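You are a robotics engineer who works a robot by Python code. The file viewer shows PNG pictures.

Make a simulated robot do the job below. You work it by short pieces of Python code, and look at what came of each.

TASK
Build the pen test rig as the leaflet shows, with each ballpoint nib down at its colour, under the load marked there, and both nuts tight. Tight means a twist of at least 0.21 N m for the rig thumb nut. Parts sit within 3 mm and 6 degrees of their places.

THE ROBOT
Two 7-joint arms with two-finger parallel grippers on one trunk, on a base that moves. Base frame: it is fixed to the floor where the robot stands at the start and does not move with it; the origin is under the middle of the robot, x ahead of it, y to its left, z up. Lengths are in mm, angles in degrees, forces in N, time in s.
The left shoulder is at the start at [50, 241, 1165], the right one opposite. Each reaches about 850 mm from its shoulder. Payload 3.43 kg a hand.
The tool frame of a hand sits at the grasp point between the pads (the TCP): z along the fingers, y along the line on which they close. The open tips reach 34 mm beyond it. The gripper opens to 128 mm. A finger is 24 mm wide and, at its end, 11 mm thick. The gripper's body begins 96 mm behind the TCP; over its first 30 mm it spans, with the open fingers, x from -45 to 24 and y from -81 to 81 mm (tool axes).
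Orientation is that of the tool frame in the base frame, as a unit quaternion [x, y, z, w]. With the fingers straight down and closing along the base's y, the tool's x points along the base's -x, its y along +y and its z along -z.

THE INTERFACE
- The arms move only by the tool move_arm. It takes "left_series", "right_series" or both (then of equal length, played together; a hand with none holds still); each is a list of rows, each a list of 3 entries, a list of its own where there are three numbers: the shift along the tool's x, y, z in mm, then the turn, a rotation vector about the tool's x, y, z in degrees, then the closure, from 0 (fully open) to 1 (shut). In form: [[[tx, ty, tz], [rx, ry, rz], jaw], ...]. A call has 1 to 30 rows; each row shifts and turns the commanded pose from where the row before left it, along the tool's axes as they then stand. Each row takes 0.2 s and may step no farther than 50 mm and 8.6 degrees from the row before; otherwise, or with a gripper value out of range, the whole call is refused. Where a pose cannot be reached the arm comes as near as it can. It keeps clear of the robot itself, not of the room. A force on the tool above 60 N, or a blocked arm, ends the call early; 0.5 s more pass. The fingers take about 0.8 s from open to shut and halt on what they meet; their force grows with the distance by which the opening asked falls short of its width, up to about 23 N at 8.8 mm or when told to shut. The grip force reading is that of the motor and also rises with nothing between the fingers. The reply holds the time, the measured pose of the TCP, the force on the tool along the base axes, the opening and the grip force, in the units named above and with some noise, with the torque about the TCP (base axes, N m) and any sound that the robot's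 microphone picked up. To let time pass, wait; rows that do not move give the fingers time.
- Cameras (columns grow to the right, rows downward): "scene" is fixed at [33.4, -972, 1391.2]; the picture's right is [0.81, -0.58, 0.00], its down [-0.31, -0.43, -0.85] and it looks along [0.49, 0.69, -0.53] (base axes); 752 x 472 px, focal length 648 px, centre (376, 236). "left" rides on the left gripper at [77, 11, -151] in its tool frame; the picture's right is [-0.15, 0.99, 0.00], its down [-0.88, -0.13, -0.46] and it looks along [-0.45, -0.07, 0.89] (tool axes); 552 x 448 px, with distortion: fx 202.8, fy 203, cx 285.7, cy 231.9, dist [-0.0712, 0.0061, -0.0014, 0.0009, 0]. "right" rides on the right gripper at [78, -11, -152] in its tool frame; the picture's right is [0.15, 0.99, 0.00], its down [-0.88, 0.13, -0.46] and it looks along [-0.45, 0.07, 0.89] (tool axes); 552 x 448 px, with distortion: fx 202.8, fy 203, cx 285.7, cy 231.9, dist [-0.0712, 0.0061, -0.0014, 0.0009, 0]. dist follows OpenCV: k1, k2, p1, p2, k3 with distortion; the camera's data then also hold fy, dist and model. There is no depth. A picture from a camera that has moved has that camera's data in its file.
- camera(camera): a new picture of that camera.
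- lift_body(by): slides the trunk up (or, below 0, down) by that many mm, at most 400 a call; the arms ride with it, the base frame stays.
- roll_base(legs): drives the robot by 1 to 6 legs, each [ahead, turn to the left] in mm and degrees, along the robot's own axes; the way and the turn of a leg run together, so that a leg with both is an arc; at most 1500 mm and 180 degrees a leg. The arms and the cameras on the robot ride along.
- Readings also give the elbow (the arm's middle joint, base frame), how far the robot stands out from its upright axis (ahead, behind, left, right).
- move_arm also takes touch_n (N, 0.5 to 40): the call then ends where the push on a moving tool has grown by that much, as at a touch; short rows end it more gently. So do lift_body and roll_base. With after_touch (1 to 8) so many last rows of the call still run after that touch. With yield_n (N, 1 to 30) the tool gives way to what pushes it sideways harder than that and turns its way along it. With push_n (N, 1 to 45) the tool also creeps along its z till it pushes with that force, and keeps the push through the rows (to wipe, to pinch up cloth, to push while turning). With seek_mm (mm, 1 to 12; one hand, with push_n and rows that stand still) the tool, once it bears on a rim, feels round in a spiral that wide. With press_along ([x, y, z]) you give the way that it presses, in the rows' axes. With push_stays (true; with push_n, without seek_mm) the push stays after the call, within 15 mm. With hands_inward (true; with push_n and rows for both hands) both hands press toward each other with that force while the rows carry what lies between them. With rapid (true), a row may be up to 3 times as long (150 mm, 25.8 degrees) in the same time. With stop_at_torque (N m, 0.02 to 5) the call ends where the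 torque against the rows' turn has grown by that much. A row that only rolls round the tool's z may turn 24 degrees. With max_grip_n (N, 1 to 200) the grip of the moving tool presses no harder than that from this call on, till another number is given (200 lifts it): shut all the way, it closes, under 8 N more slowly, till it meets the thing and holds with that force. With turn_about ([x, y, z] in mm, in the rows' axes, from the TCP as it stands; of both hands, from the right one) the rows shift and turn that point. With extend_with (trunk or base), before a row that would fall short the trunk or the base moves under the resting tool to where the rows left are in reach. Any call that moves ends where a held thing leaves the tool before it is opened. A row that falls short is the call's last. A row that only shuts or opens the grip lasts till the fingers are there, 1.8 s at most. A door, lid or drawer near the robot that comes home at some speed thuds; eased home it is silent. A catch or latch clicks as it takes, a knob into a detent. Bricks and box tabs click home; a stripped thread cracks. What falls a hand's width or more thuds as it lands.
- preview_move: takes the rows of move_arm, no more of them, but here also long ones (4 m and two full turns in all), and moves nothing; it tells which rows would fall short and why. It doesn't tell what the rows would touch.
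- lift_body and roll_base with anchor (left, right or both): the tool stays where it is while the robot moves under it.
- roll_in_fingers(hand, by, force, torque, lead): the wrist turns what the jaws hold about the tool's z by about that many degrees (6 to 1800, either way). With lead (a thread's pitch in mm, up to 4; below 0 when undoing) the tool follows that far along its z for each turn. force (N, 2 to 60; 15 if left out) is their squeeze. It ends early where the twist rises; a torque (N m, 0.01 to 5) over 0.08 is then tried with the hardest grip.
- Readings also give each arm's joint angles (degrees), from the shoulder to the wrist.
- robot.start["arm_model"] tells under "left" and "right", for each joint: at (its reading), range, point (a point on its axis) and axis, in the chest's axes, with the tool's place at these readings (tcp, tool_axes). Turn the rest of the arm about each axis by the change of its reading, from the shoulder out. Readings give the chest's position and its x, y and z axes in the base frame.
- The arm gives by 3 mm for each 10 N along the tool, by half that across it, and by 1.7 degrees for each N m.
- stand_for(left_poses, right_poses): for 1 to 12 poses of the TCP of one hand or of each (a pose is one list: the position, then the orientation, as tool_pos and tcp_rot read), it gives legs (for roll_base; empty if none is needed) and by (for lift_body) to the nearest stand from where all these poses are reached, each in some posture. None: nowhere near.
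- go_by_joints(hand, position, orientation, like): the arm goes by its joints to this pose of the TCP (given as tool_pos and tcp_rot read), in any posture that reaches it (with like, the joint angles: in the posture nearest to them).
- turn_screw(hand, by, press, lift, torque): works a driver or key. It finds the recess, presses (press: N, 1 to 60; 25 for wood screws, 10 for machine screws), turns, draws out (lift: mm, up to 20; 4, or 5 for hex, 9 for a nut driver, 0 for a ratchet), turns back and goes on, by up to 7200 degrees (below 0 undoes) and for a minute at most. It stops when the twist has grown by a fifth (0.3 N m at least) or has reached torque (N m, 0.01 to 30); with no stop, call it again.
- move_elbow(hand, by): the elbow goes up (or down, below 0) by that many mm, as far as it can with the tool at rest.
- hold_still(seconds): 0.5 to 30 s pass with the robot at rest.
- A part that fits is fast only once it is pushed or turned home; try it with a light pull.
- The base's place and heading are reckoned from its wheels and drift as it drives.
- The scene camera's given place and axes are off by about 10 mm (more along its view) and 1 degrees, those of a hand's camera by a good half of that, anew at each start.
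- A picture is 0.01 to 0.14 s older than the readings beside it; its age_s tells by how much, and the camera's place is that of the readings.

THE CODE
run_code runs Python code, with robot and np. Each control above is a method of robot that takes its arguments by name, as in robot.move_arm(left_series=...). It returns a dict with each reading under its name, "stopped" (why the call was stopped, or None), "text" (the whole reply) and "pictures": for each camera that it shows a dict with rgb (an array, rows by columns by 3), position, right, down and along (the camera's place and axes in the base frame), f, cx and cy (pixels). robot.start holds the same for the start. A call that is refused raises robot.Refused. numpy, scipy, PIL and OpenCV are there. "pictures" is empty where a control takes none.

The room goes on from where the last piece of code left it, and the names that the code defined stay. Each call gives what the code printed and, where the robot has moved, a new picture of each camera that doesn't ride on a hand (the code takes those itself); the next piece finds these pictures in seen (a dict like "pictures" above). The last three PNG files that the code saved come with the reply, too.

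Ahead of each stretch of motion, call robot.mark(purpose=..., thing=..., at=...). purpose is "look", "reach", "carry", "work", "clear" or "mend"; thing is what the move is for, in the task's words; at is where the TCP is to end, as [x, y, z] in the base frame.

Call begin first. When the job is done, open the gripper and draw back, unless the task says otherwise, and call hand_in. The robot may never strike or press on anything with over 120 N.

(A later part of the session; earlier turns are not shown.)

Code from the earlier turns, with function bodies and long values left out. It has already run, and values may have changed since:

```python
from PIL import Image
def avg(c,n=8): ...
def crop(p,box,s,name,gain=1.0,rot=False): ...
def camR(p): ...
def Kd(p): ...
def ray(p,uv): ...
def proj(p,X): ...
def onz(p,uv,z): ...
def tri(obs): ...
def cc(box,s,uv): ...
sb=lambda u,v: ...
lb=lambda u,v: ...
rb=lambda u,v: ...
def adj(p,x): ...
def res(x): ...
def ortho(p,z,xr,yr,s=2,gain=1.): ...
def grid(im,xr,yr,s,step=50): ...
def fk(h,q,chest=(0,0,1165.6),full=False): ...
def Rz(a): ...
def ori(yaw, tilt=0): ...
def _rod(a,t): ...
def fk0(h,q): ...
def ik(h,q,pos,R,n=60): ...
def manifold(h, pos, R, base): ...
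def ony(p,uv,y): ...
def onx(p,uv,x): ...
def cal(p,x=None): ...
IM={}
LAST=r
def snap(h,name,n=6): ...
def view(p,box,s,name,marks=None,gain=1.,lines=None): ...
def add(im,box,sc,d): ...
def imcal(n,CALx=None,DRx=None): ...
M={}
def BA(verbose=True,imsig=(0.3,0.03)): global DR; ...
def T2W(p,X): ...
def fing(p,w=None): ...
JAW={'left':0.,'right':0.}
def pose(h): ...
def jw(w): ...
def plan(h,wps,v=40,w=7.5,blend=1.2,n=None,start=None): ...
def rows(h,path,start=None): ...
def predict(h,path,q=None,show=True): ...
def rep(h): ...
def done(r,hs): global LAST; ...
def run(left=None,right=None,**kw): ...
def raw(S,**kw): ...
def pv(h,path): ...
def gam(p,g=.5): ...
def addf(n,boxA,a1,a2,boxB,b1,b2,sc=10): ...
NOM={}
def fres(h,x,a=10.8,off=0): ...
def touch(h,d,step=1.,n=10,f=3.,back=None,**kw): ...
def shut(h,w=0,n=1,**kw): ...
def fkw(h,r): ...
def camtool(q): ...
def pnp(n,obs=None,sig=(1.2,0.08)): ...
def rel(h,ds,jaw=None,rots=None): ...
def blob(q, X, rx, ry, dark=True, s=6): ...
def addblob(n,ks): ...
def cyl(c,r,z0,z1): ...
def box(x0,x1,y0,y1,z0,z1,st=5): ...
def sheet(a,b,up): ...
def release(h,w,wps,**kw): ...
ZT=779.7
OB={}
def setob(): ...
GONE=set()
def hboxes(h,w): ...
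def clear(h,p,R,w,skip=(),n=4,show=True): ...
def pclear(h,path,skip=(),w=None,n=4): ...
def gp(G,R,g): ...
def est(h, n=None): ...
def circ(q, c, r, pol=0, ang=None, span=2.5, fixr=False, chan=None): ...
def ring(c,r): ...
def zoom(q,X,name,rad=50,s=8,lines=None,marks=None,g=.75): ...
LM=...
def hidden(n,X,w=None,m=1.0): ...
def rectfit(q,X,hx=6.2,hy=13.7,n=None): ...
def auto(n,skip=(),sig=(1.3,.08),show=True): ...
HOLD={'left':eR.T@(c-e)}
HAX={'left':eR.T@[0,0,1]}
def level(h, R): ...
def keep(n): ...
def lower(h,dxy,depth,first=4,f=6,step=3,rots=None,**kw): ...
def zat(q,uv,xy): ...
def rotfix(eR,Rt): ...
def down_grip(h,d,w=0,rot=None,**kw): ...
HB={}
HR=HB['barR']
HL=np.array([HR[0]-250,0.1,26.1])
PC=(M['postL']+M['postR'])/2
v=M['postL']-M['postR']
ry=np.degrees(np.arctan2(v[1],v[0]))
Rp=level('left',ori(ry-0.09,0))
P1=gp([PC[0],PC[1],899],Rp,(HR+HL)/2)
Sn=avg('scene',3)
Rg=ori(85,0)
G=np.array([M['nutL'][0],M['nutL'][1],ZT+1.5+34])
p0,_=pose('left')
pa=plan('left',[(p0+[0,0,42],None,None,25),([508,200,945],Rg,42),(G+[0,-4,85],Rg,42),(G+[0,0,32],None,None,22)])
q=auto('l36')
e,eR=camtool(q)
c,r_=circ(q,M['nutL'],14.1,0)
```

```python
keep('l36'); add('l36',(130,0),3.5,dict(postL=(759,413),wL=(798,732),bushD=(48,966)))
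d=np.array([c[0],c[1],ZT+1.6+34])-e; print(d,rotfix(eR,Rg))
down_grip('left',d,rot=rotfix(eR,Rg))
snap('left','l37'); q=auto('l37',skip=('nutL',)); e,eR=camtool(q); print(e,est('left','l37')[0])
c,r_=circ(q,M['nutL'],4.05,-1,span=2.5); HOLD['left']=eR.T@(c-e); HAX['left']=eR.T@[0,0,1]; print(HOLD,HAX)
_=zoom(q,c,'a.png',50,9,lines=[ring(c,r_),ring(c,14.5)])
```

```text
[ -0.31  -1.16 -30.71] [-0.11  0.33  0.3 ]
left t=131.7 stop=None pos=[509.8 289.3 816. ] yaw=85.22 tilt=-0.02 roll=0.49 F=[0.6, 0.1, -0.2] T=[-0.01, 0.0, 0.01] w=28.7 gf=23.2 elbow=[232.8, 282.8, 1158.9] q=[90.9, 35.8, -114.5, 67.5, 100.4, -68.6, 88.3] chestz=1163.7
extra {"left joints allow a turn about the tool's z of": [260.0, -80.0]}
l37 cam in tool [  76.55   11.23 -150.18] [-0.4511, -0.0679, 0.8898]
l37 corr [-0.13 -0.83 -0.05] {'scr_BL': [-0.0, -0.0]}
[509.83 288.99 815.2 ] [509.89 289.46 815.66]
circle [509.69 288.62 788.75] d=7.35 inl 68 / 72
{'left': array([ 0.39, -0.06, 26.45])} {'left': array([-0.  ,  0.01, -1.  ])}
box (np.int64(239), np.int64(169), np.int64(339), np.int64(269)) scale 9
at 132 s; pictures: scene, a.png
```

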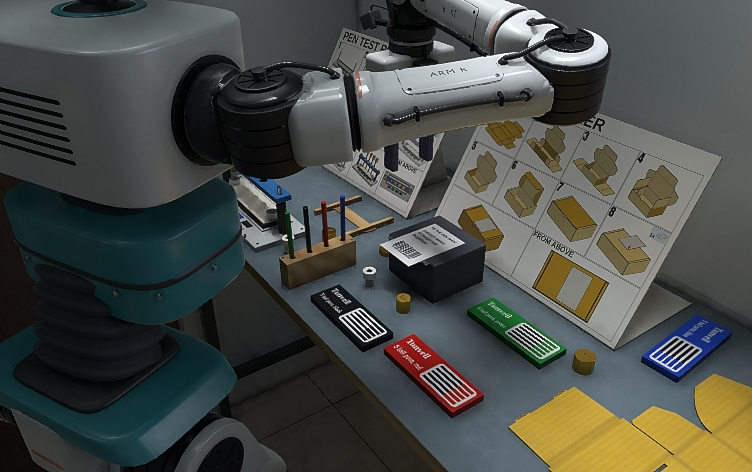

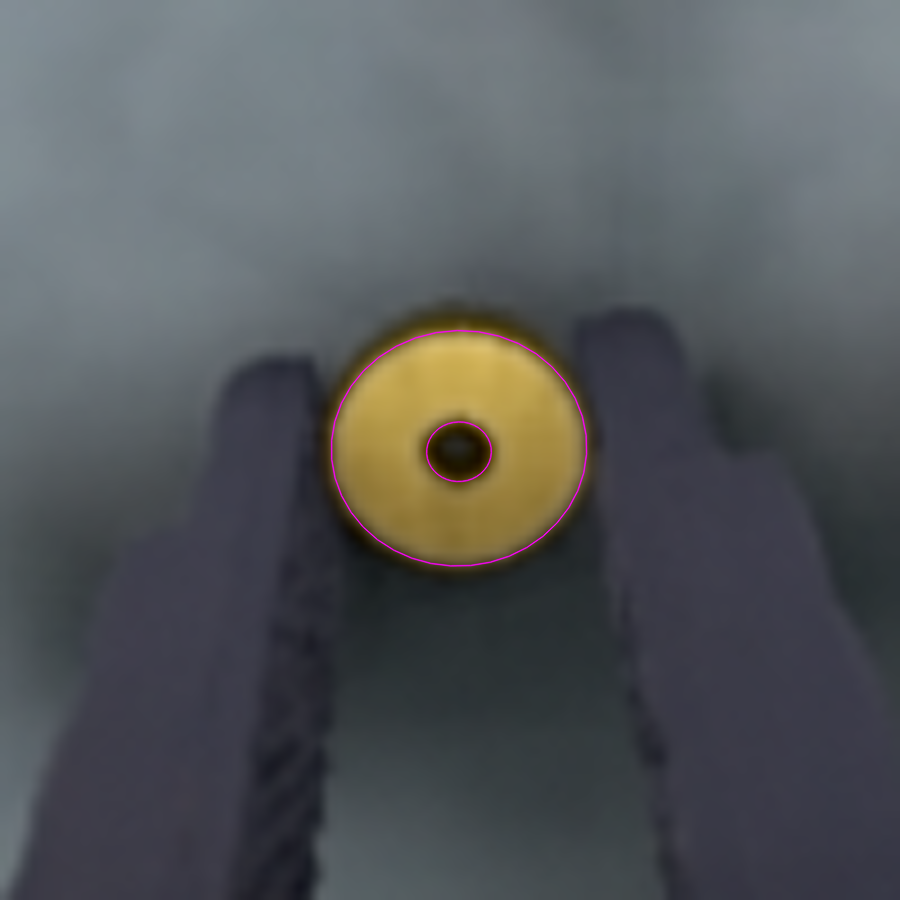

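```python
GONE.add('nutL'); setob(); LM['postL']=LM['postR']=(3.7,0)
Rp=ori(100,0); P1=gp([M['postL'][0],M['postL'][1],883+9+5],Rp,HOLD['left'])
robot.mark(purpose='carry',thing='left thumb nut onto the post',at=(P1-[0,0,5]).round(0).tolist())
p0,_=pose('left')
pa=plan('left',[(p0+[0,-3,75],None,None,30),([490,250,938],ori(95),None,30),(P1+[3,4,12],Rp,None,25),(P1,None,None,12)]); predict('left',pa); pclear('left',pa[1:],w=29); pv('left',pa)
run(left=pa); snap('left','l38'); q=auto('l38',skip=('postL','red','green','blue','black')); e,eR=camtool(q); print(e,est('left','l38')[0]); c=e+eR@HOLD['left']; print('held',c,eR[:,2],M['postL'])
_=view(gam(q,.8),(130,0,430,300),4,'a.png',M,lines=[ring(c,14.5),ring([*M['postL'][:2],870],4.5)])
```

```text
left elbow end [ 183.  302. 1224.] ymax 302.0 zmin 1166.0 q end [ 107.   44. -114.   96.  101.  -77.  122.] margin [62. 59. 33. 48. 61. 36. 50.]
path clear [('postL', (12.2, 'tip-1', 7)), ('bar', (19.5, 'tip-1', 7)), ('spL', (30.1, 'tip-1', 7)), ('table', (41.3, 'tip-1', 0))]
preview every row is in reach
left t=133.8 stop=None pos=[461.9 210.1 922.9] yaw=99.82 tilt=-0.12 roll=-0.40 F=[1.3, 0.1, -1.1] T=[0.03, 0.01, 0.02] w=28.7 gf=23.1 elbow=[183.0, 304.0, 1223.2] q=[107.1, 44.6, -114.2, 96.7, 100.8, -76.5, 121.6] chestz=1161.9
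extra {"left joints allow a turn about the tool's z of": [290.0, -50.0]}
l38 cam in tool [  74.81   10.01 -151.92] [-0.4503, -0.0673, 0.8903]
l38 corr [-1.26 -1.58 -0.12] {'scr_FL': [0.1, -0.1]}
[461.42 210.81 923.68] [461.9  211.35 923.05]
held [461.75 210.42 897.23] [ 0.01 -0.   -1.  ] [462.28 211.03 883.14]
at 134 s; pictures: scene, a.png
```

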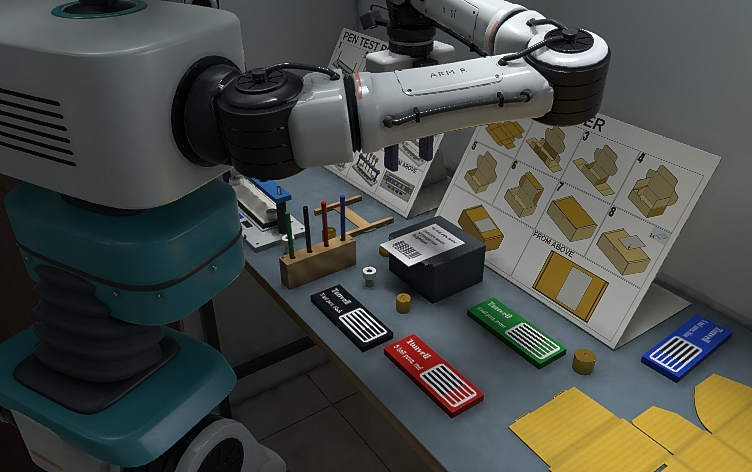

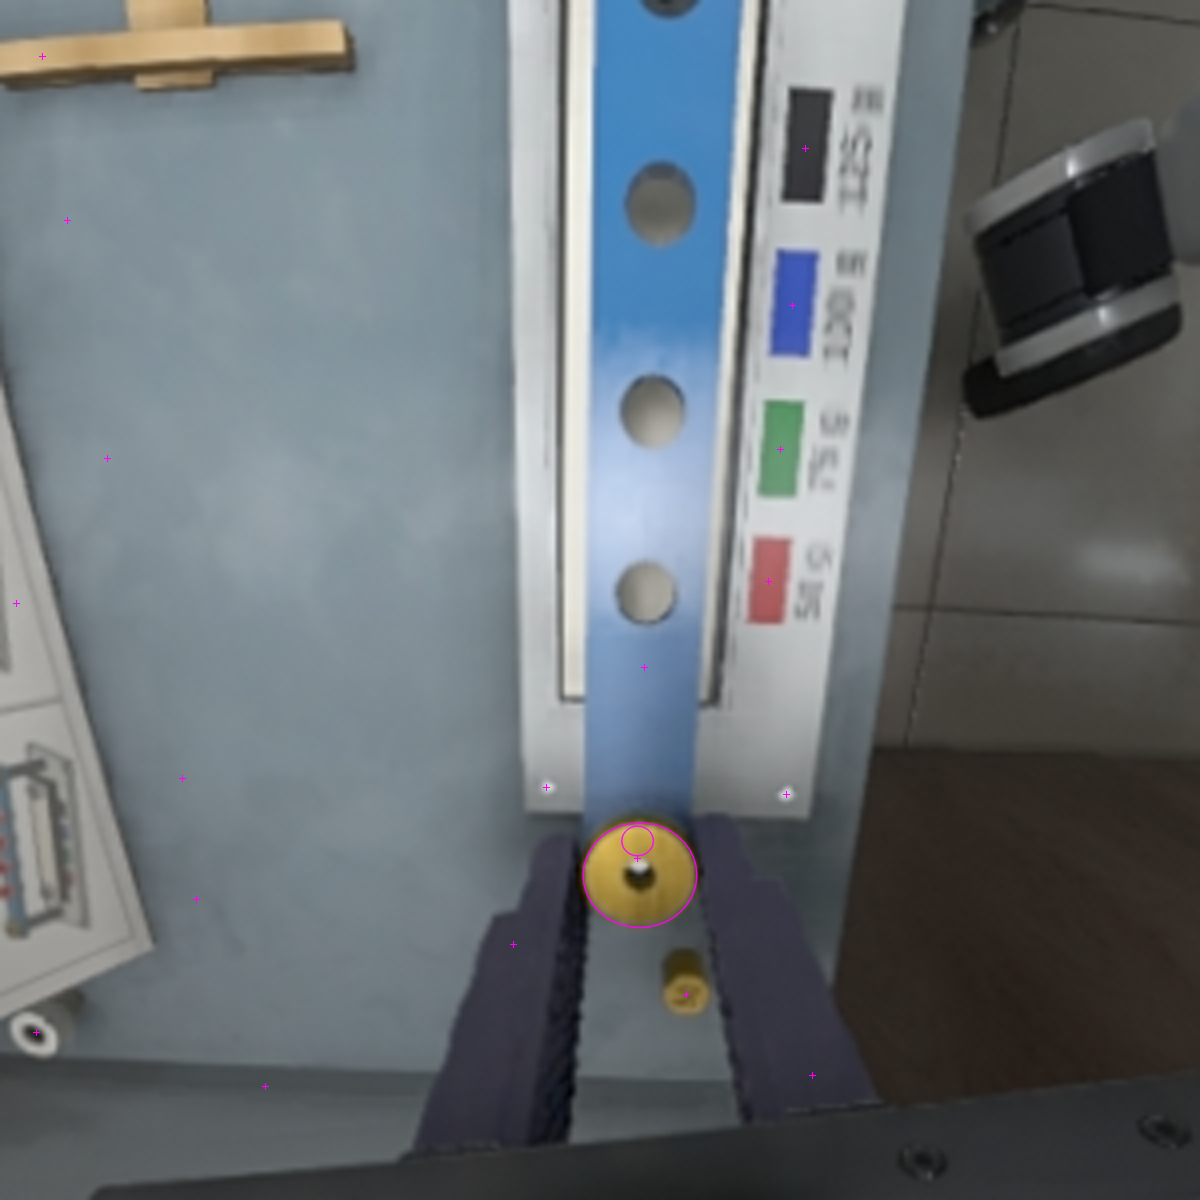

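```python
q=auto('l38',skip=('postL',)); e,eR=camtool(q); c=e+eR@HOLD['left']; print('held',c,eR[:,2],M['postL'])
for i,k in enumerate(('H0','H1','H2','H3')):
    M[k]=np.array([462.66+(-60+40*i)*0.003,85.6+60-40*i,870.1])
    if i<3: circ(q,M[k],7.4,0)
d=M['postL']-c; Rp=ori(100,0); rf=rotfix(eR,Rp); print(d,rf)
S=rel('left',[[d[0],d[1],-2]],rots=[rf])
r=raw({'left':S+rel('left',[[0,0,-1]]*7)},touch_n=3,turn_about=[0.39,0,35.5])
snap('left','l39'); q=auto('l39',skip=('postL',)); e,eR=camtool(q); c=e+eR@HOLD['left']; print('held',c,eR[:,2],M['postL'])
_=zoom(q,c,'a.png',50,9,lines=[ring(c,14.5),ring(M['postL'],3.5)])
```

```text
l38 corr [-1.21 -1.51 -0.9 ] {'scr_FL': [0.1, 0.0], 'red': [0.2, -0.1], 'green': [0.0, -0.1], 'blue': [-0.1, -0.1], 'black': [-0.1, 0.2]}
held [461.74 210.54 896.48] [ 0.01 -0.   -1.  ] [462.28 211.03 883.14]
circle [462.61 144.93 870.1 ] d=15.33 inl 59 / 72
circle [462.74 104.78 870.1 ] d=15.17 inl 63 / 72
circle [462.81  64.59 870.1 ] d=15.17 inl 70 / 72
[  0.54   0.48 -13.34] [0.04 0.43 0.26]
left t=135.0 stop=stopped in row 4 (left hand): the force on the tool changed by as much as was asked; the commanded pose now lies on the row's line, as far along as the tool got pos=[463.2 211.2 920.1] yaw=100.30 tilt=0.00 roll=0.00 F=[-0.7, 0.2, 0.1] T=[-0.04, 0.03, 0.01] w=28.7 gf=23.2 elbow=[184.0, 300.9, 1223.2] q=[106.7, 44.0, -114.3, 96.1, 100.8, -76.7, 122.1] chestz=1161.8
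extra {"left joints allow a turn about the tool's z of": [290.0, -50.0], 'stopped in row 4 (left hand)': "the force on the tool changed by as much as was asked; the commanded pose now lies on the row's line, as far along as the tool got"}
l39 cam in tool [  76.24   11.11 -151.6 ] [-0.4516, -0.0658, 0.8898]
l39 corr [-0.19 -0.74 -0.29] {'red': [0.2, 0.1], 'green': [0.1, -0.2], 'blue': [-0.1, -0.1], 'black': [-0.1, 0.1]}
held [462.78 211.04 894.06] [-0.  0. -1.] [462.28 211.03 883.14]
box (np.int64(239), np.int64(169), np.int64(339), np.int64(269)) scale 9
at 135 s; pictures: scene, a.png
```

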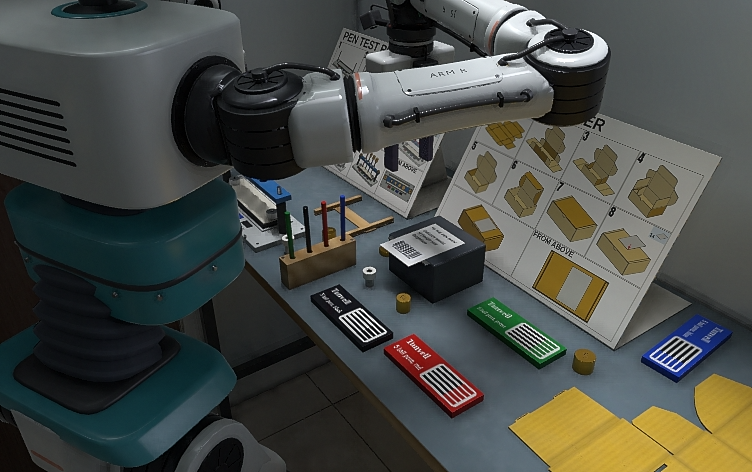

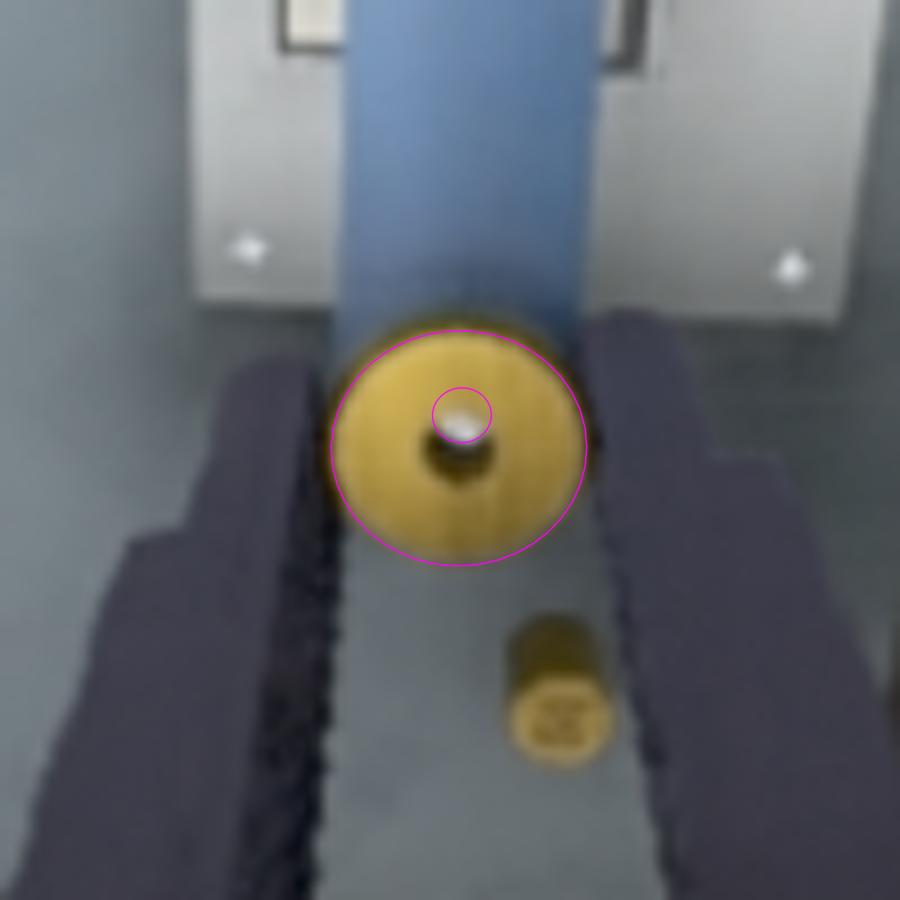

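```python
robot.mark(purpose='work',thing='left thumb nut, start it on the thread',at=[462.3,211.4,917])
r=raw({'left':rel('left',[[-0.5,0,0],[0,0,0],[0,0,0],[0,0,0]])},push_n=5)
snap('left','l40'); q=auto('l40',skip=('postL',)); e,eR=camtool(q); c=e+eR@HOLD['left']; print('held',c,eR[:,2],M['postL'],fkw('left',LAST)[0])
_=zoom(q,c,'a.png',50,9,lines=[ring(c,14.5),ring(M['postL'],3.5)])
```

```text
left t=136.3 stop=None pos=[463.1 210.6 915.4] yaw=100.14 tilt=0.01 roll=0.16 F=[-2.3, -2.1, 0.6] T=[-0.07, 0.07, 0.01] w=28.7 gf=22.8 elbow=[184.4, 299.6, 1218.2] q=[106.1, 44.0, -114.3, 95.9, 100.5, -76.3, 121.9] chestz=1161.9
extra {"left joints allow a turn about the tool's z of": [290.0, -50.0]}
l40 cam in tool [  76.37   11.14 -151.29] [-0.452, -0.0655, 0.8896]
l40 corr [-0.47 -0.16  0.35] {'scr_FL': [-0.2, 0.0], 'red': [0.1, 0.1], 'green': [0.0, -0.1], 'blue': [-0.0, -0.2], 'black': [0.0, 0.1]}
held [462.33 210.96 889.71] [-0.  0. -1.] [462.28 211.03 883.14] [461.86 211.52 915.27]
box (np.int64(239), np.int64(169), np.int64(339), np.int64(269)) scale 9
at 136 s; pictures: scene, a.png
```

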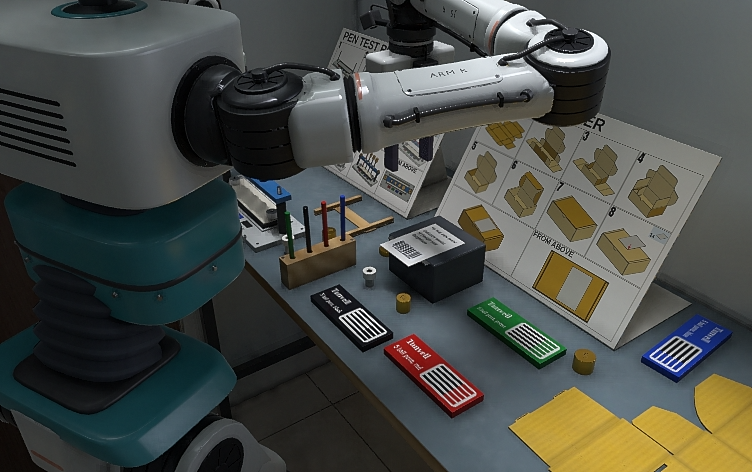

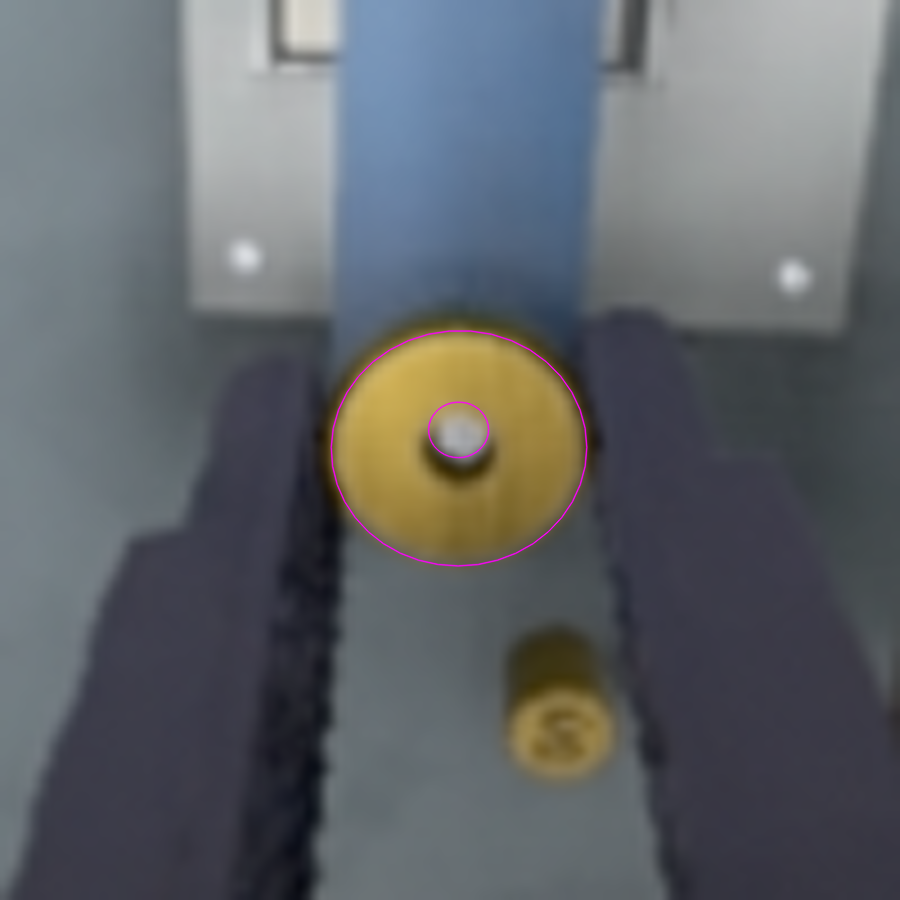

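```python
S=[[[0,0,0],[0,0,0],1.]]*2+[[[0,0,0],[0,0,12],1.]]+[[[0,0,0],[0,0,22],1.]]*10+[[[0,0,0],[0,0,10],1.]]
r=raw({'left':S},push_n=4,stop_at_torque=0.15,turn_about=[0.39,-0.06,30])
snap('left','l41'); q=auto('l41',skip=('postL',)); e,eR=camtool(q); c=e+eR@HOLD['left']; print('held',c,eR[:,2],M['postL'],fkw('left',LAST)[0])
_=zoom(q,c,'a.png',70,7,lines=[ring(c,14.5),ring(M['postL'],3.5)],marks=M)
```

```text
left t=139.8 stop=None pos=[462.6 209.8 911.7] yaw=-141.72 tilt=0.40 roll=0.10 F=[-2.4, -4.2, 4.0] T=[0.01, 0.16, 0.01] w=28.7 gf=22.7 elbow=[179.9, 308.5, 1174.3] q=[92.8, 46.5, -96.5, 95.8, 92.0, -85.4, -119.2] chestz=1162.0
extra {"left joints allow a turn about the tool's z of": [50.0, -290.0]}
l41 cam in tool [  76.95    9.6  -149.92] [-0.4524, -0.0676, 0.8893]
no landmarks
held [461.32 211.01 884.36] [-0.01 -0.01 -1.  ] [462.28 211.03 883.14] [461.41 209.89 911.57]
box (np.int64(219), np.int64(149), np.int64(359), np.int64(289)) scale 7
at 140 s; pictures: scene, a.png
```

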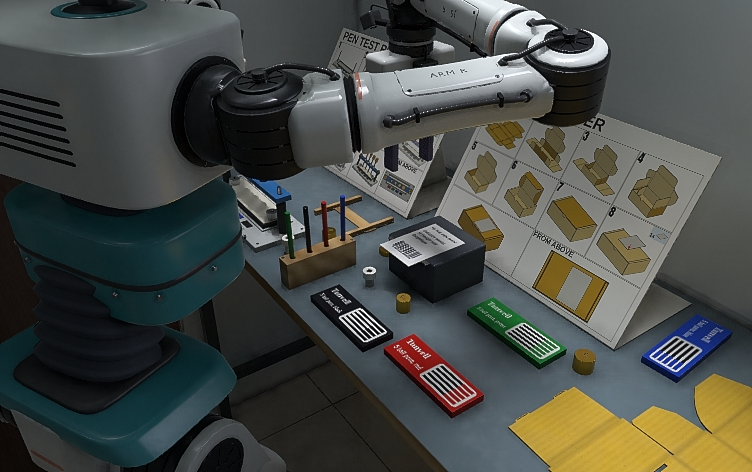

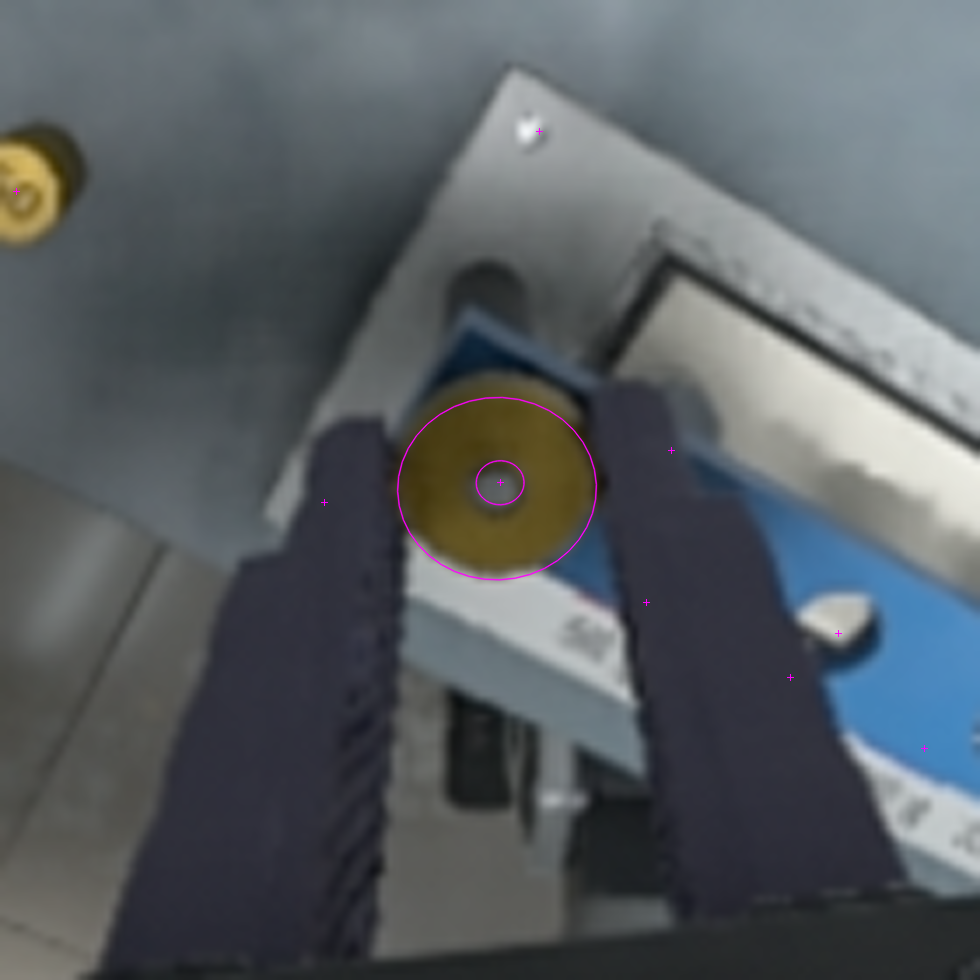

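```python
robot.mark(purpose='work',thing='left thumb nut, screw it down',at=[462.3,211,906])
raw({'left':[[[0,0,0],[0,0,0],jw(37)]]+rel('left',[[-0.35,-0.6,2.2]],jaw=37)})
snap('left','l42'); z0=LAST['left_tool_pos'][2]
r=robot.roll_in_fingers(hand='left',by=720,force=15,torque=0.25,lead=1.25); done(r,['left']); JAW['left']=jw(r['left_grip_width'])
snap('left','l43'); q=auto('l43',skip=('postL',)); e,eR=camtool(q); print(e,fkw('left',LAST)[0])
a=zoom(imcal('l42'),M['postL'],None,45,8,lines=[ring(M['postL'],3.5)]); b=zoom(q,M['postL'],None,45,8,lines=[ring(M['postL'],3.5)])
Image.fromarray(np.hstack([a,b])).save('a.png')
```

```text
left t=141.0 stop=None pos=[462.9 210.2 911.6] yaw=-141.72 tilt=0.00 roll=0.00 F=[0.1, 0.0, 0.1] T=[-0.01, 0.01, 0.0] w=36.8 gf=0.0 elbow=[177.3, 308.5, 1172.4] q=[92.9, 46.6, -96.6, 96.3, 91.5, -85.3, -118.8] chestz=1162.0
extra {"left joints allow a turn about the tool's z of": [50.0, -290.0]}
l42 cam in tool [  76.86    9.96 -150.5 ] [-0.4498, -0.0684, 0.8904]
left t=186.8 stop=None pos=[461.7 212.  909. ] yaw=-141.83 tilt=-0.07 roll=-0.22 F=[0.3, -0.1, -0.4] T=[-0.01, 0.02, -0.03] w=44.9 gf=0.1 elbow=[184.9, 296.7, 1078.8] q=[67.6, 43.0, -61.8, 96.3, 74.7, -103.9, -120.9] chestz=1159.7
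extra {'fingers rolled': 720.0, 'strokes': 5}
l43 cam in tool [  76.95   12.96 -151.15] [-0.4522, -0.0671, 0.8894]
no landmarks
[462.51 210.41 909.31] [462.16 210.41 907.5 ]
box (np.int64(245), np.int64(173), np.int64(335), np.int64(263)) scale 8
box (np.int64(244), np.int64(174), np.int64(334), np.int64(264)) scale 8
at 187 s; pictures: scene, a.png
```

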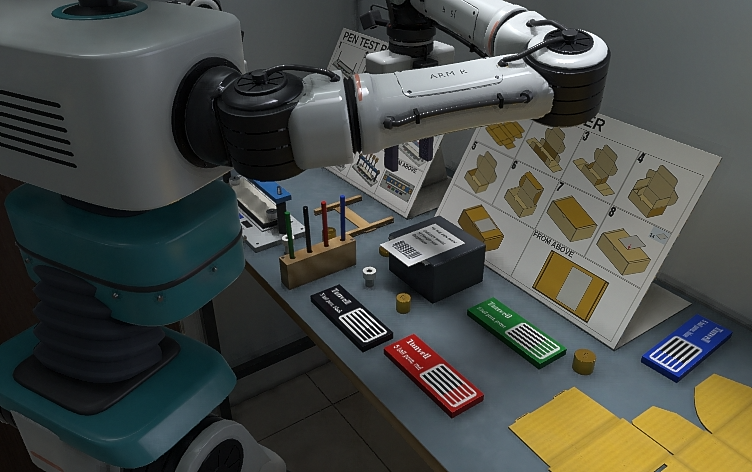

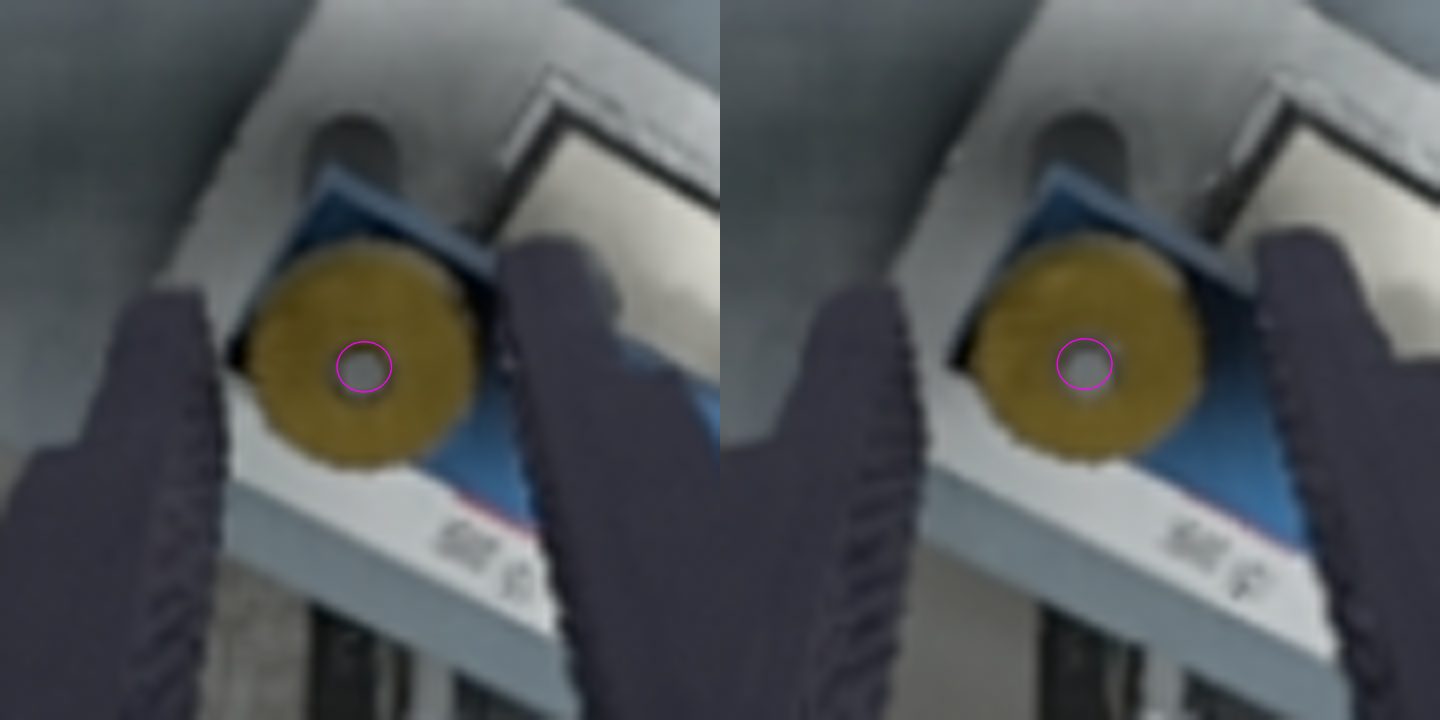

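```python
print('bend',tri([(imcal('La'),(766/2,112/2)),(imcal('Ra'),(1072/2,550/2)),(imcal('R0'),(1065/2,455/2))]))
print('spindle',tri([(imcal('La'),(822/2,143/2)),(imcal('Ra'),(1088/2,570/2))]))
robot.mark(purpose='work',thing='left thumb nut, keep the elbow off the door handle',at=[462.3,211,909])
r=robot.move_elbow(hand='left',by=190); done(r,['left'])
snap('left','l44'); q=imcal('l44'); e,eR=camtool(q); print(e,fkw('left',LAST)[0])
c,r_=circ(q,M['postL'],3.5,0,span=2); print('post in tool',eR.T@(c-e))
_=zoom(q,M['postL'],'a.png',45,8,lines=[ring(c,r_)])
```

```text
bend (array([ 283.01,  334.57, 1019.65]), [[-0.2, -0.6], [-1.1, 0.8], [1.0, -0.8]])
spindle (array([ 281.84,  391.37, 1015.8 ]), [[0.9, -1.3], [-1.2, 0.4]])
left t=189.0 stop=None pos=[461.7 212.2 908.9] yaw=-141.72 tilt=-0.08 roll=-0.22 F=[-0.2, -0.6, 0.3] T=[-0.04, 0.03, -0.02] w=44.9 gf=0.0 elbow=[197.4, 284.5, 1265.3] q=[116.6, 38.4, -131.4, 96.3, 109.6, -65.3, -122.3] chestz=1164.1
l44 cam in tool [  76.91   12.96 -151.15] [-0.4522, -0.0668, 0.8895]
[462.51 210.54 909.21] [462.55 211.45 909.62]
circle [461.21 209.93 883.14] d=5.97 inl 72 / 72
post in tool [-1.37 -0.24 26.07]
box (np.int64(244), np.int64(174), np.int64(334), np.int64(264)) scale 8
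at 189 s; pictures: scene, a.png
```

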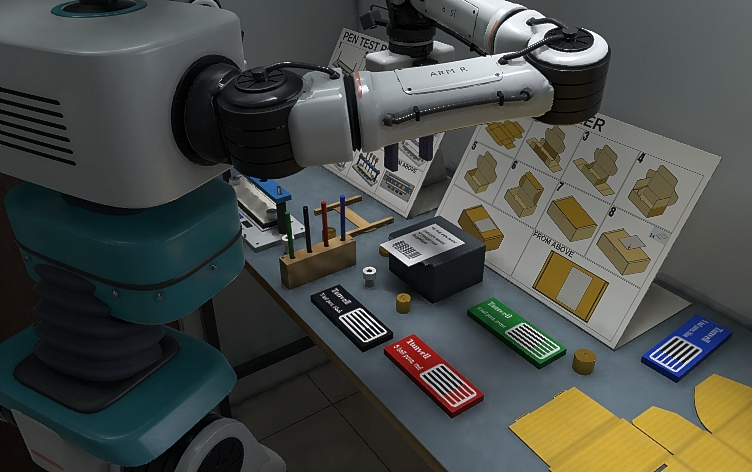

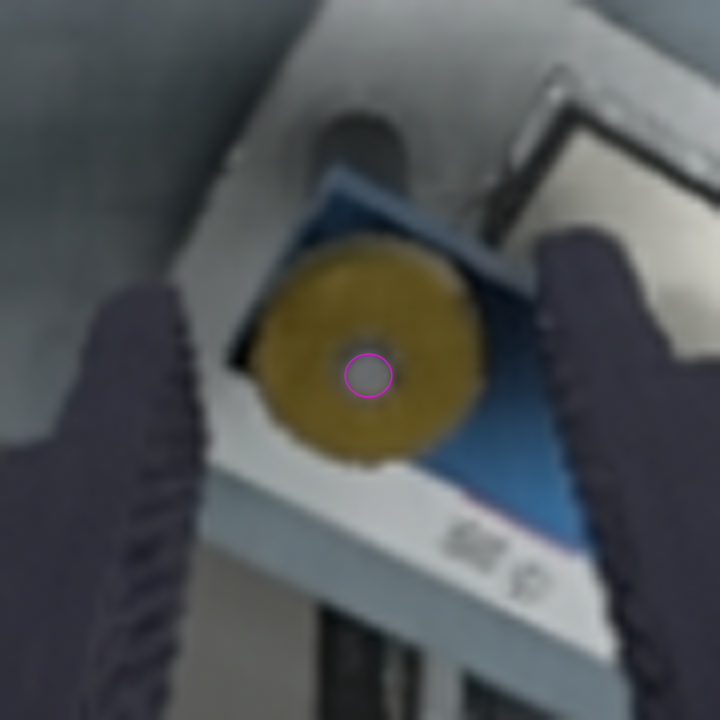

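```python
robot.mark(purpose='work',thing='left thumb nut, screw it down and tighten',at=[462.3,211,906])
r=robot.roll_in_fingers(hand='left',by=1000,force=15,torque=0.30,lead=1.25); done(r,['left']); JAW['left']=jw(r['left_grip_width']); print(r['text'].split('chest axes')[1])
snap('left','l45'); q=imcal('l45'); e,eR=camtool(q); print(e,fkw('left',LAST)[0])
_=zoom(q,M['postL'],'a.png',45,8,lines=[ring(M['postL'],3)])
```

```text
left t=244.3 stop=the twist at the wrist rose to the torque asked for pos=[462.3 210.1 908.1] yaw=-59.33 tilt=-0.78 roll=0.21 F=[0.2, 0.5, -0.2] T=[0.01, 0.03, -0.03] w=44.6 gf=0.1 elbow=[181.6, 306.7, 1104.6] q=[73.8, 44.8, -71.3, 96.5, 78.8, -98.7, -37.0] chestz=1164.1
extra {'fingers rolled': 635.0, 'strokes': 6}
: [[0.8946, 0.4468, 0.0], [-0.4468, 0.8946, 0.0], [0.0, 0.0, 1.0]]
fingers rolled: 635.0
strokes: 6
stopped: the twist at the wrist rose to the torque asked for
l45 cam in tool [  77.97   11.16 -150.51] [-0.4528, -0.0679, 0.8891]
[461.84 210.49 907.85] [462.26 210.5  908.48]
box (np.int64(245), np.int64(175), np.int64(335), np.int64(265)) scale 8
at 244 s; pictures: scene, a.png
```

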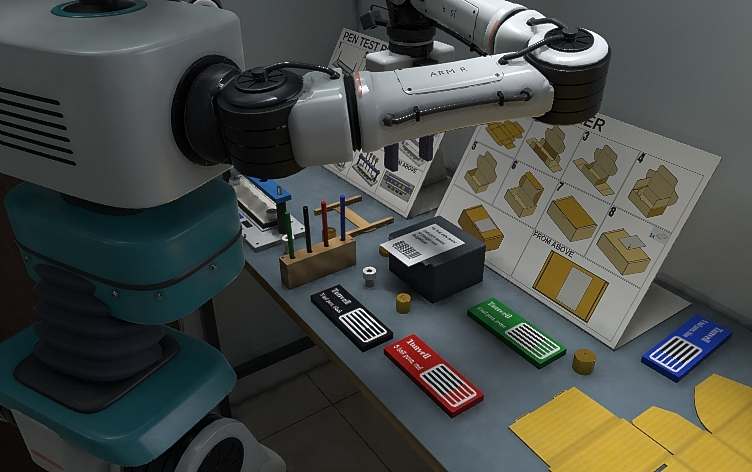

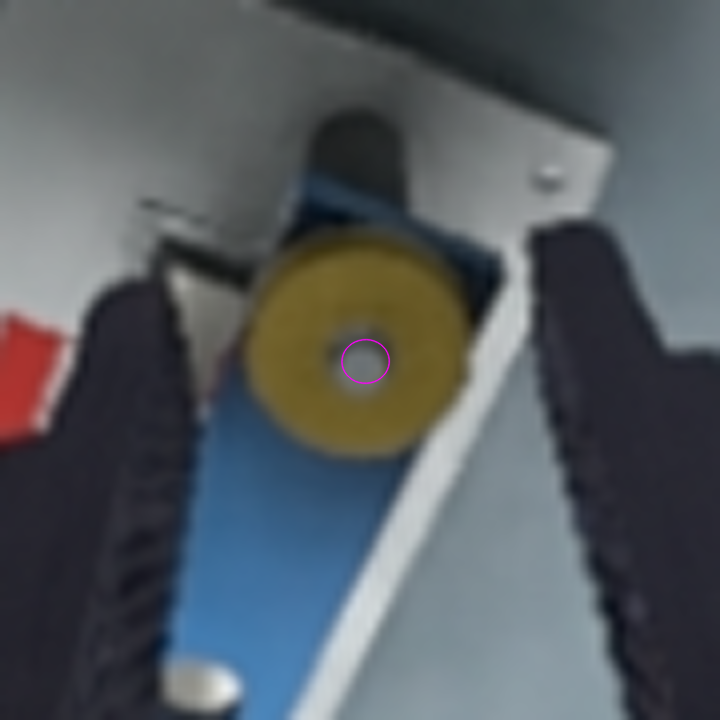

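```python
m=cal(NOM['left'])
def ontx(uv,x): o,v=ray(m,uv); return o+v*(x-o[0])/v[0]
print('finger',[ontx(cc((130,0),3.5,u),12).round(1) for u in ((672,716),(692,763),(716,764),(808,955),(635,716),(445,742),(428,800),(404,804),(322,1010))],IM['l36']['w'])
q28=pnp('l28'); q14=pnp('l14'); q36=pnp('l36')
print('leaflet corner',onz(q28,cc((130,20),3.5,(360,603)),ZT),onz(q14,cc((130,20),4,(857,827)),ZT),onz(q36,cc((130,0),3.5,(152,838)),ZT))
A=np.array([675,304,780.]);n=np.cross(np.array([15.4,-425,0]),np.array([148.5,8,259])); 
def onpl(q,uv): o,v=ray(q,uv); return o+v*((A-o)@n)/(v@n)
print('leaflet edge',onpl(q28,cc((130,20),3.5,(85,975))),onpl(q28,cc((130,20),3.5,(200,815))),onpl(q14,cc((130,20),4,(872,980))),onpl(imcal('S0'),(688/2,57/2)))
print('table edge',onz(q28,cc((130,20),3.5,(205,830)),ZT),onz(q28,cc((130,20),3.5,(1045,415)),ZT))
Image.fromarray(np.hstack([view(gam(imcal('L0'),.6),(290,170,380,290),6,None),view(gam(imcal('La'),.6),(250,190,340,310),6,None)])).save('a.png')
_=view(gam(imcal('l28'),.6),(0,100,552,330),2.6,'b.png')
```

```text
finger [array([12. , 33.3, 25.1]), array([12. , 32.9, -8.4]), array([ 12. ,  38.1, -10.7]), array([ 12. ,  37. , -81.6]), array([12. , 23.3, 28.9]), array([ 12., -32.,  28.]), array([ 12. , -31. , -10.6]), array([ 12. , -36.9, -11.2]), array([ 12. , -36.6, -82.5])] 41.6
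l28 corr [ 0.48  0.07 -0.69 -0.   -0.01  0.01] rms 0.11
l14 corr [-0.54 -1.33  0.53 -0.04  0.    0.01] rms 0.11
l36 corr [ 0.82  0.08 -0.19 -0.05  0.02  0.01] rms 0.23
leaflet corner [673.71 301.35 779.7 ] [674.35 302.42 779.7 ] [674.11 300.77 779.7 ]
leaflet edge [756.13 307.39 921.44] [726.73 305.08 870.12] [700.21 304.26 823.9 ] [ 823.62  306.63 1038.88]
table edge [830.51 364.17 779.7 ] [412.94 364.08 779.7 ]
at 244 s; pictures: a.png, b.png
```

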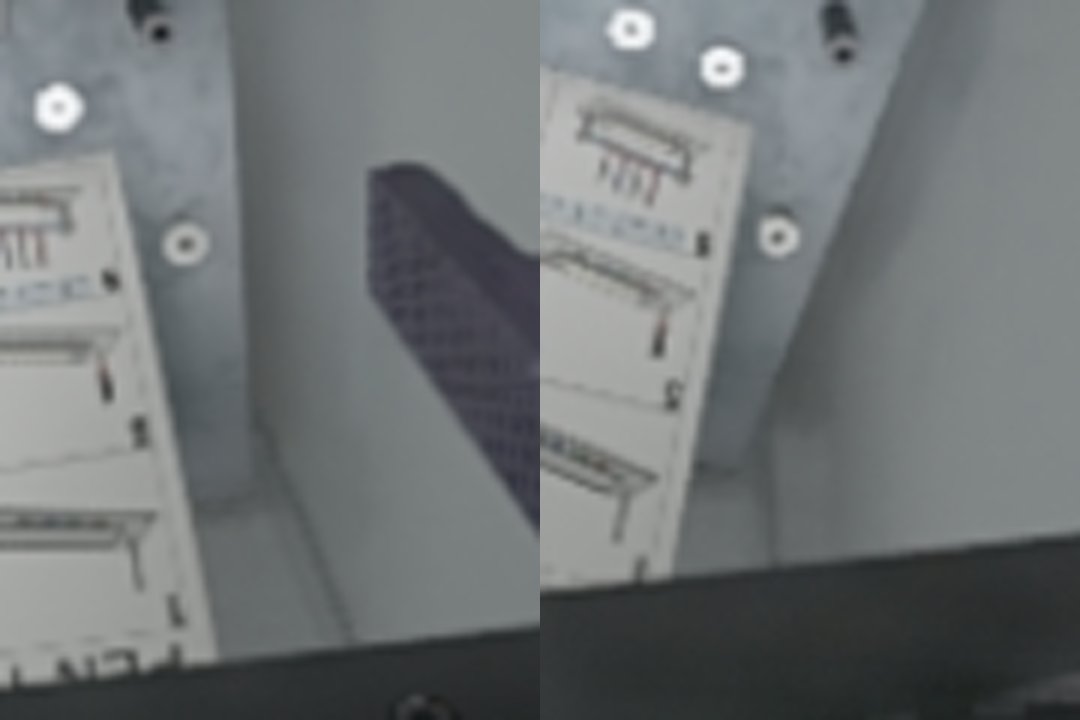

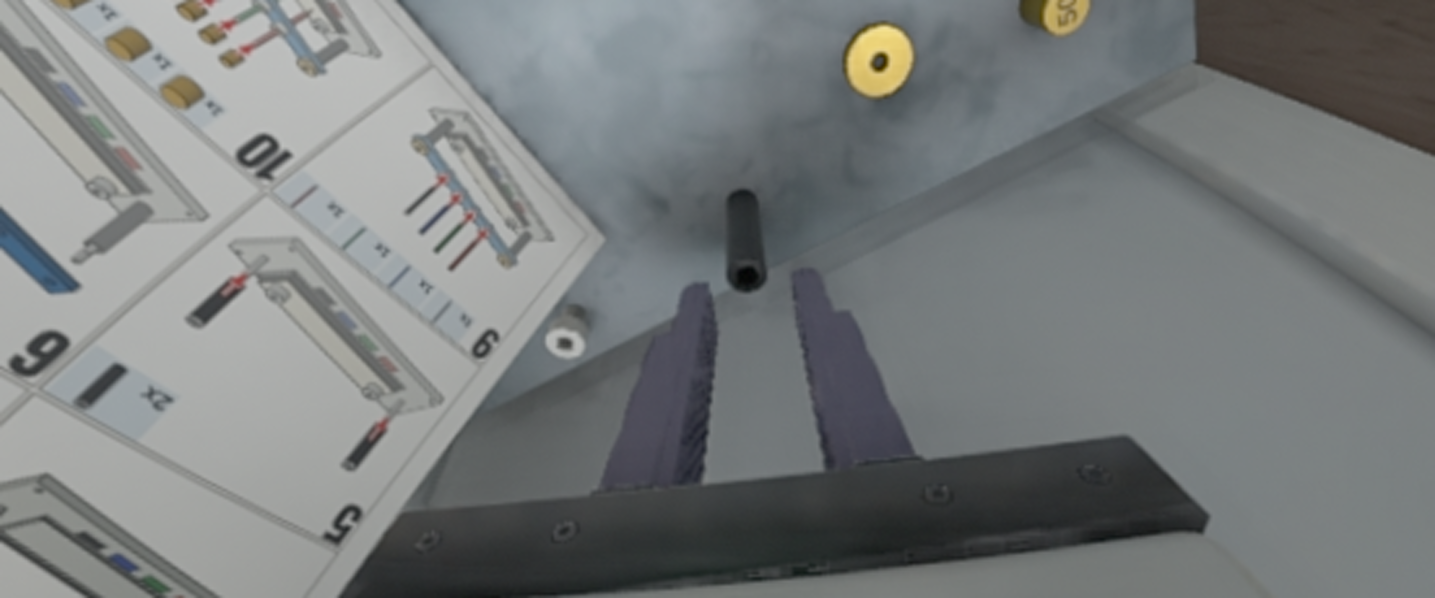

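```python
print([onx(q28,cc((0,100),2.6,u),411) for u in ((1130,152),(1430,340),(1130,130),(1430,305))])
o,v=ray(imcal('S0'),(716/2,30/2))
for n_,uv in (('L0',cc((290,170),6,(345,630))),('La',cc((250,190),6,(235,560)))):
    o2,v2=ray(imcal(n_),uv); t=np.linalg.solve(np.array([v[:2],-v2[:2]]).T,(o2-o)[:2]); print('room corner',o+t[0]*v)
def hboxes(h,w):
    s=1 if h=='left' else -1; B={}
    for sg in (1,-1):
        B[f'tip{sg}']=((-12,12),sorted((sg*w/2,sg*(w/2+11.5))),(-10,34)); B[f'fing{sg}']=((-12.5,12.5),sorted((sg*w/2,sg*(w/2+17))),(-96,-8))
    B['body']=((-45,24),(-81,81),(-126,-86)); B['back']=((-48,30),(-81,81),(-165,-126)); B['wrist']=((-55,55),(-55,55),(-290,-165)); B['cam']=((40,108),sorted((-s*14,s*36)),(-195,-140))
    return B
OB['leaflet']=np.vstack([sheet((674,302,780),(690.4,-121,780),(149.5,5.5,259)),np.array([[674,302,780]])+np.linspace(0,1,200)[:,None]*[149.5,5.5,259],box(700,850,300,308,780,785,6)])
OB['wall']=np.vstack([box(150,900,397,398,780,1400,8),box(350,414,380,381,780,1400,10)])
OB['nutLp']=cyl(M['postL'],15,870,880)
S_=np.array([69.9,17.7,1162]); out=[]
for yaw in range(-5,60,5):
    for t in range(30,66,5):
        R=ori(yaw,t); p=gp([M['bushD'][0],M['bushD'][1],801],R,[8,0,34]); o=clear('left',p,R,30,skip=('bushD','table'),show=False); out.append((o[0][1][0],yaw,t,round(np.linalg.norm(p-R[:,2]*236-S_)),o[:3]))
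for x in sorted(out,reverse=True)[:22]: print(x)
print([x for x in sorted(out,reverse=True) if x[2]<=40][:5])
```

```text
[array([411.  , 392.27, 785.46]), array([411.  , 387.33, 941.65]), array([411.  , 378.81, 787.39]), array([411.  , 375.71, 938.15])]
room corner [ 919.05  393.79 1040.92]
room corner [ 920.52  396.04 1040.32]
(0.0, 55, 65, 578, [('leaflet', (0.0, 'fing-1')), ('bar', (31.1, 'wrist')), ('wall', (43.7, 'tip1'))])
(0.0, 55, 60, 577, [('leaflet', (0.0, 'fing-1')), ('wall', (42.4, 'tip1')), ('bar', (53.5, 'wrist'))])
(0.0, 55, 55, 580, [('leaflet', (0.0, 'fing-1')), ('wall', (41.2, 'tip1')), ('base', (71.8, 'cam'))])
(0.0, 55, 50, 584, [('leaflet', (0.0, 'fing-1')), ('wall', (40.2, 'tip1')), ('bar', (76.0, 'cam'))])
(0.0, 55, 45, 592, [('leaflet', (0.0, 'fing-1')), ('wall', (39.0, 'tip1')), ('bar', (83.1, 'cam'))])
(0.0, 55, 40, 601, [('leaflet', (0.0, 'fing-1')), ('wall', (38.0, 'tip1')), ('bar', (95.0, 'cam'))])
(0.0, 55, 35, 613, [('leaflet', (0.0, 'fing-1')), ('wall', (37.1, 'tip1')), ('nutLp', (107.0, 'cam'))])
(0.0, 55, 30, 626, [('leaflet', (0.0, 'fing-1')), ('wall', (31.0, 'body')), ('nutLp', (115.9, 'cam'))])
(0.0, 50, 65, 566, [('leaflet', (0.0, 'fing-1')), ('bar', (20.1, 'wrist')), ('base', (30.9, 'cam'))])
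(0.0, 50, 60, 566, [('leaflet', (0.0, 'fing-1')), ('wall', (41.1, 'tip1')), ('bar', (42.5, 'wrist'))])
(0.0, 50, 55, 569, [('leaflet', (0.0, 'fing-1')), ('wall', (40.0, 'tip1')), ('bar', (58.7, 'cam'))])
(0.0, 50, 50, 575, [('leaflet', (0.0, 'fing-1')), ('wall', (39.1, 'tip1')), ('bar', (61.3, 'cam'))])
(0.0, 50, 45, 583, [('leaflet', (0.0, 'fing-1')), ('wall', (38.1, 'tip1')), ('bar', (69.5, 'cam'))])
(0.0, 50, 40, 593, [('leaflet', (0.0, 'fing-1')), ('wall', (37.2, 'tip1')), ('bar', (83.0, 'cam'))])
(0.0, 50, 35, 606, [('leaflet', (0.0, 'fing-1')), ('wall', (33.3, 'body')), ('nutLp', (93.8, 'cam'))])
(0.0, 50, 30, 621, [('leaflet', (0.0, 'fing-1')), ('wall', (24.5, 'body')), ('nutLp', (105.6, 'cam'))])
(0.0, 45, 65, 556, [('leaflet', (0.0, 'fing-1')), ('bar', (11.5, 'wrist')), ('base', (19.9, 'cam'))])
(0.0, 45, 60, 556, [('leaflet', (0.0, 'fing-1')), ('nutLp', (32.9, 'wrist')), ('bar', (33.6, 'wrist'))])
(0.0, 45, 55, 560, [('leaflet', (0.0, 'fing-1')), ('wall', (39.1, 'tip1')), ('bar', (45.4, 'cam'))])
(0.0, 45, 50, 566, [('leaflet', (0.0, 'fing-1')), ('wall', (38.2, 'tip1')), ('bar', (48.1, 'cam'))])
(0.0, 45, 45, 575, [('leaflet', (0.0, 'fing-1')), ('wall', (37.1, 'tip1')), ('bar', (57.5, 'cam'))])
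(0.0, 45, 40, 587, [('leaflet', (0.0, 'fing-1')), ('wall', (34.5, 'body')), ('nutLp', (69.1, 'cam'))])
[(0.0, 55, 40, 601, [('leaflet', (0.0, 'fing-1')), ('wall', (38.0, 'tip1')), ('bar', (95.0, 'cam'))]), (0.0, 55, 35, 613, [('leaflet', (0.0, 'fing-1')), ('wall', (37.1, 'tip1')), ('nutLp', (107.0, 'cam'))]), (0.0, 55, 30, 626, [('leaflet', (0.0, 'fing-1')), ('wall', (31.0, 'body')), ('nutLp', (115.9, 'cam'))]), (0.0, 50, 40, 593, [('leaflet', (0.0, 'fing-1')), ('wall', (37.2, 'tip1')), ('bar', (83.0, 'cam'))]), (0.0, 50, 35, 606, [('leaflet', (0.0, 'fing-1')), ('wall', (33.3, 'body')), ('nutLp', (93.8, 'cam'))])]
at 244 s; pictures: none, as the robot has not moved
```

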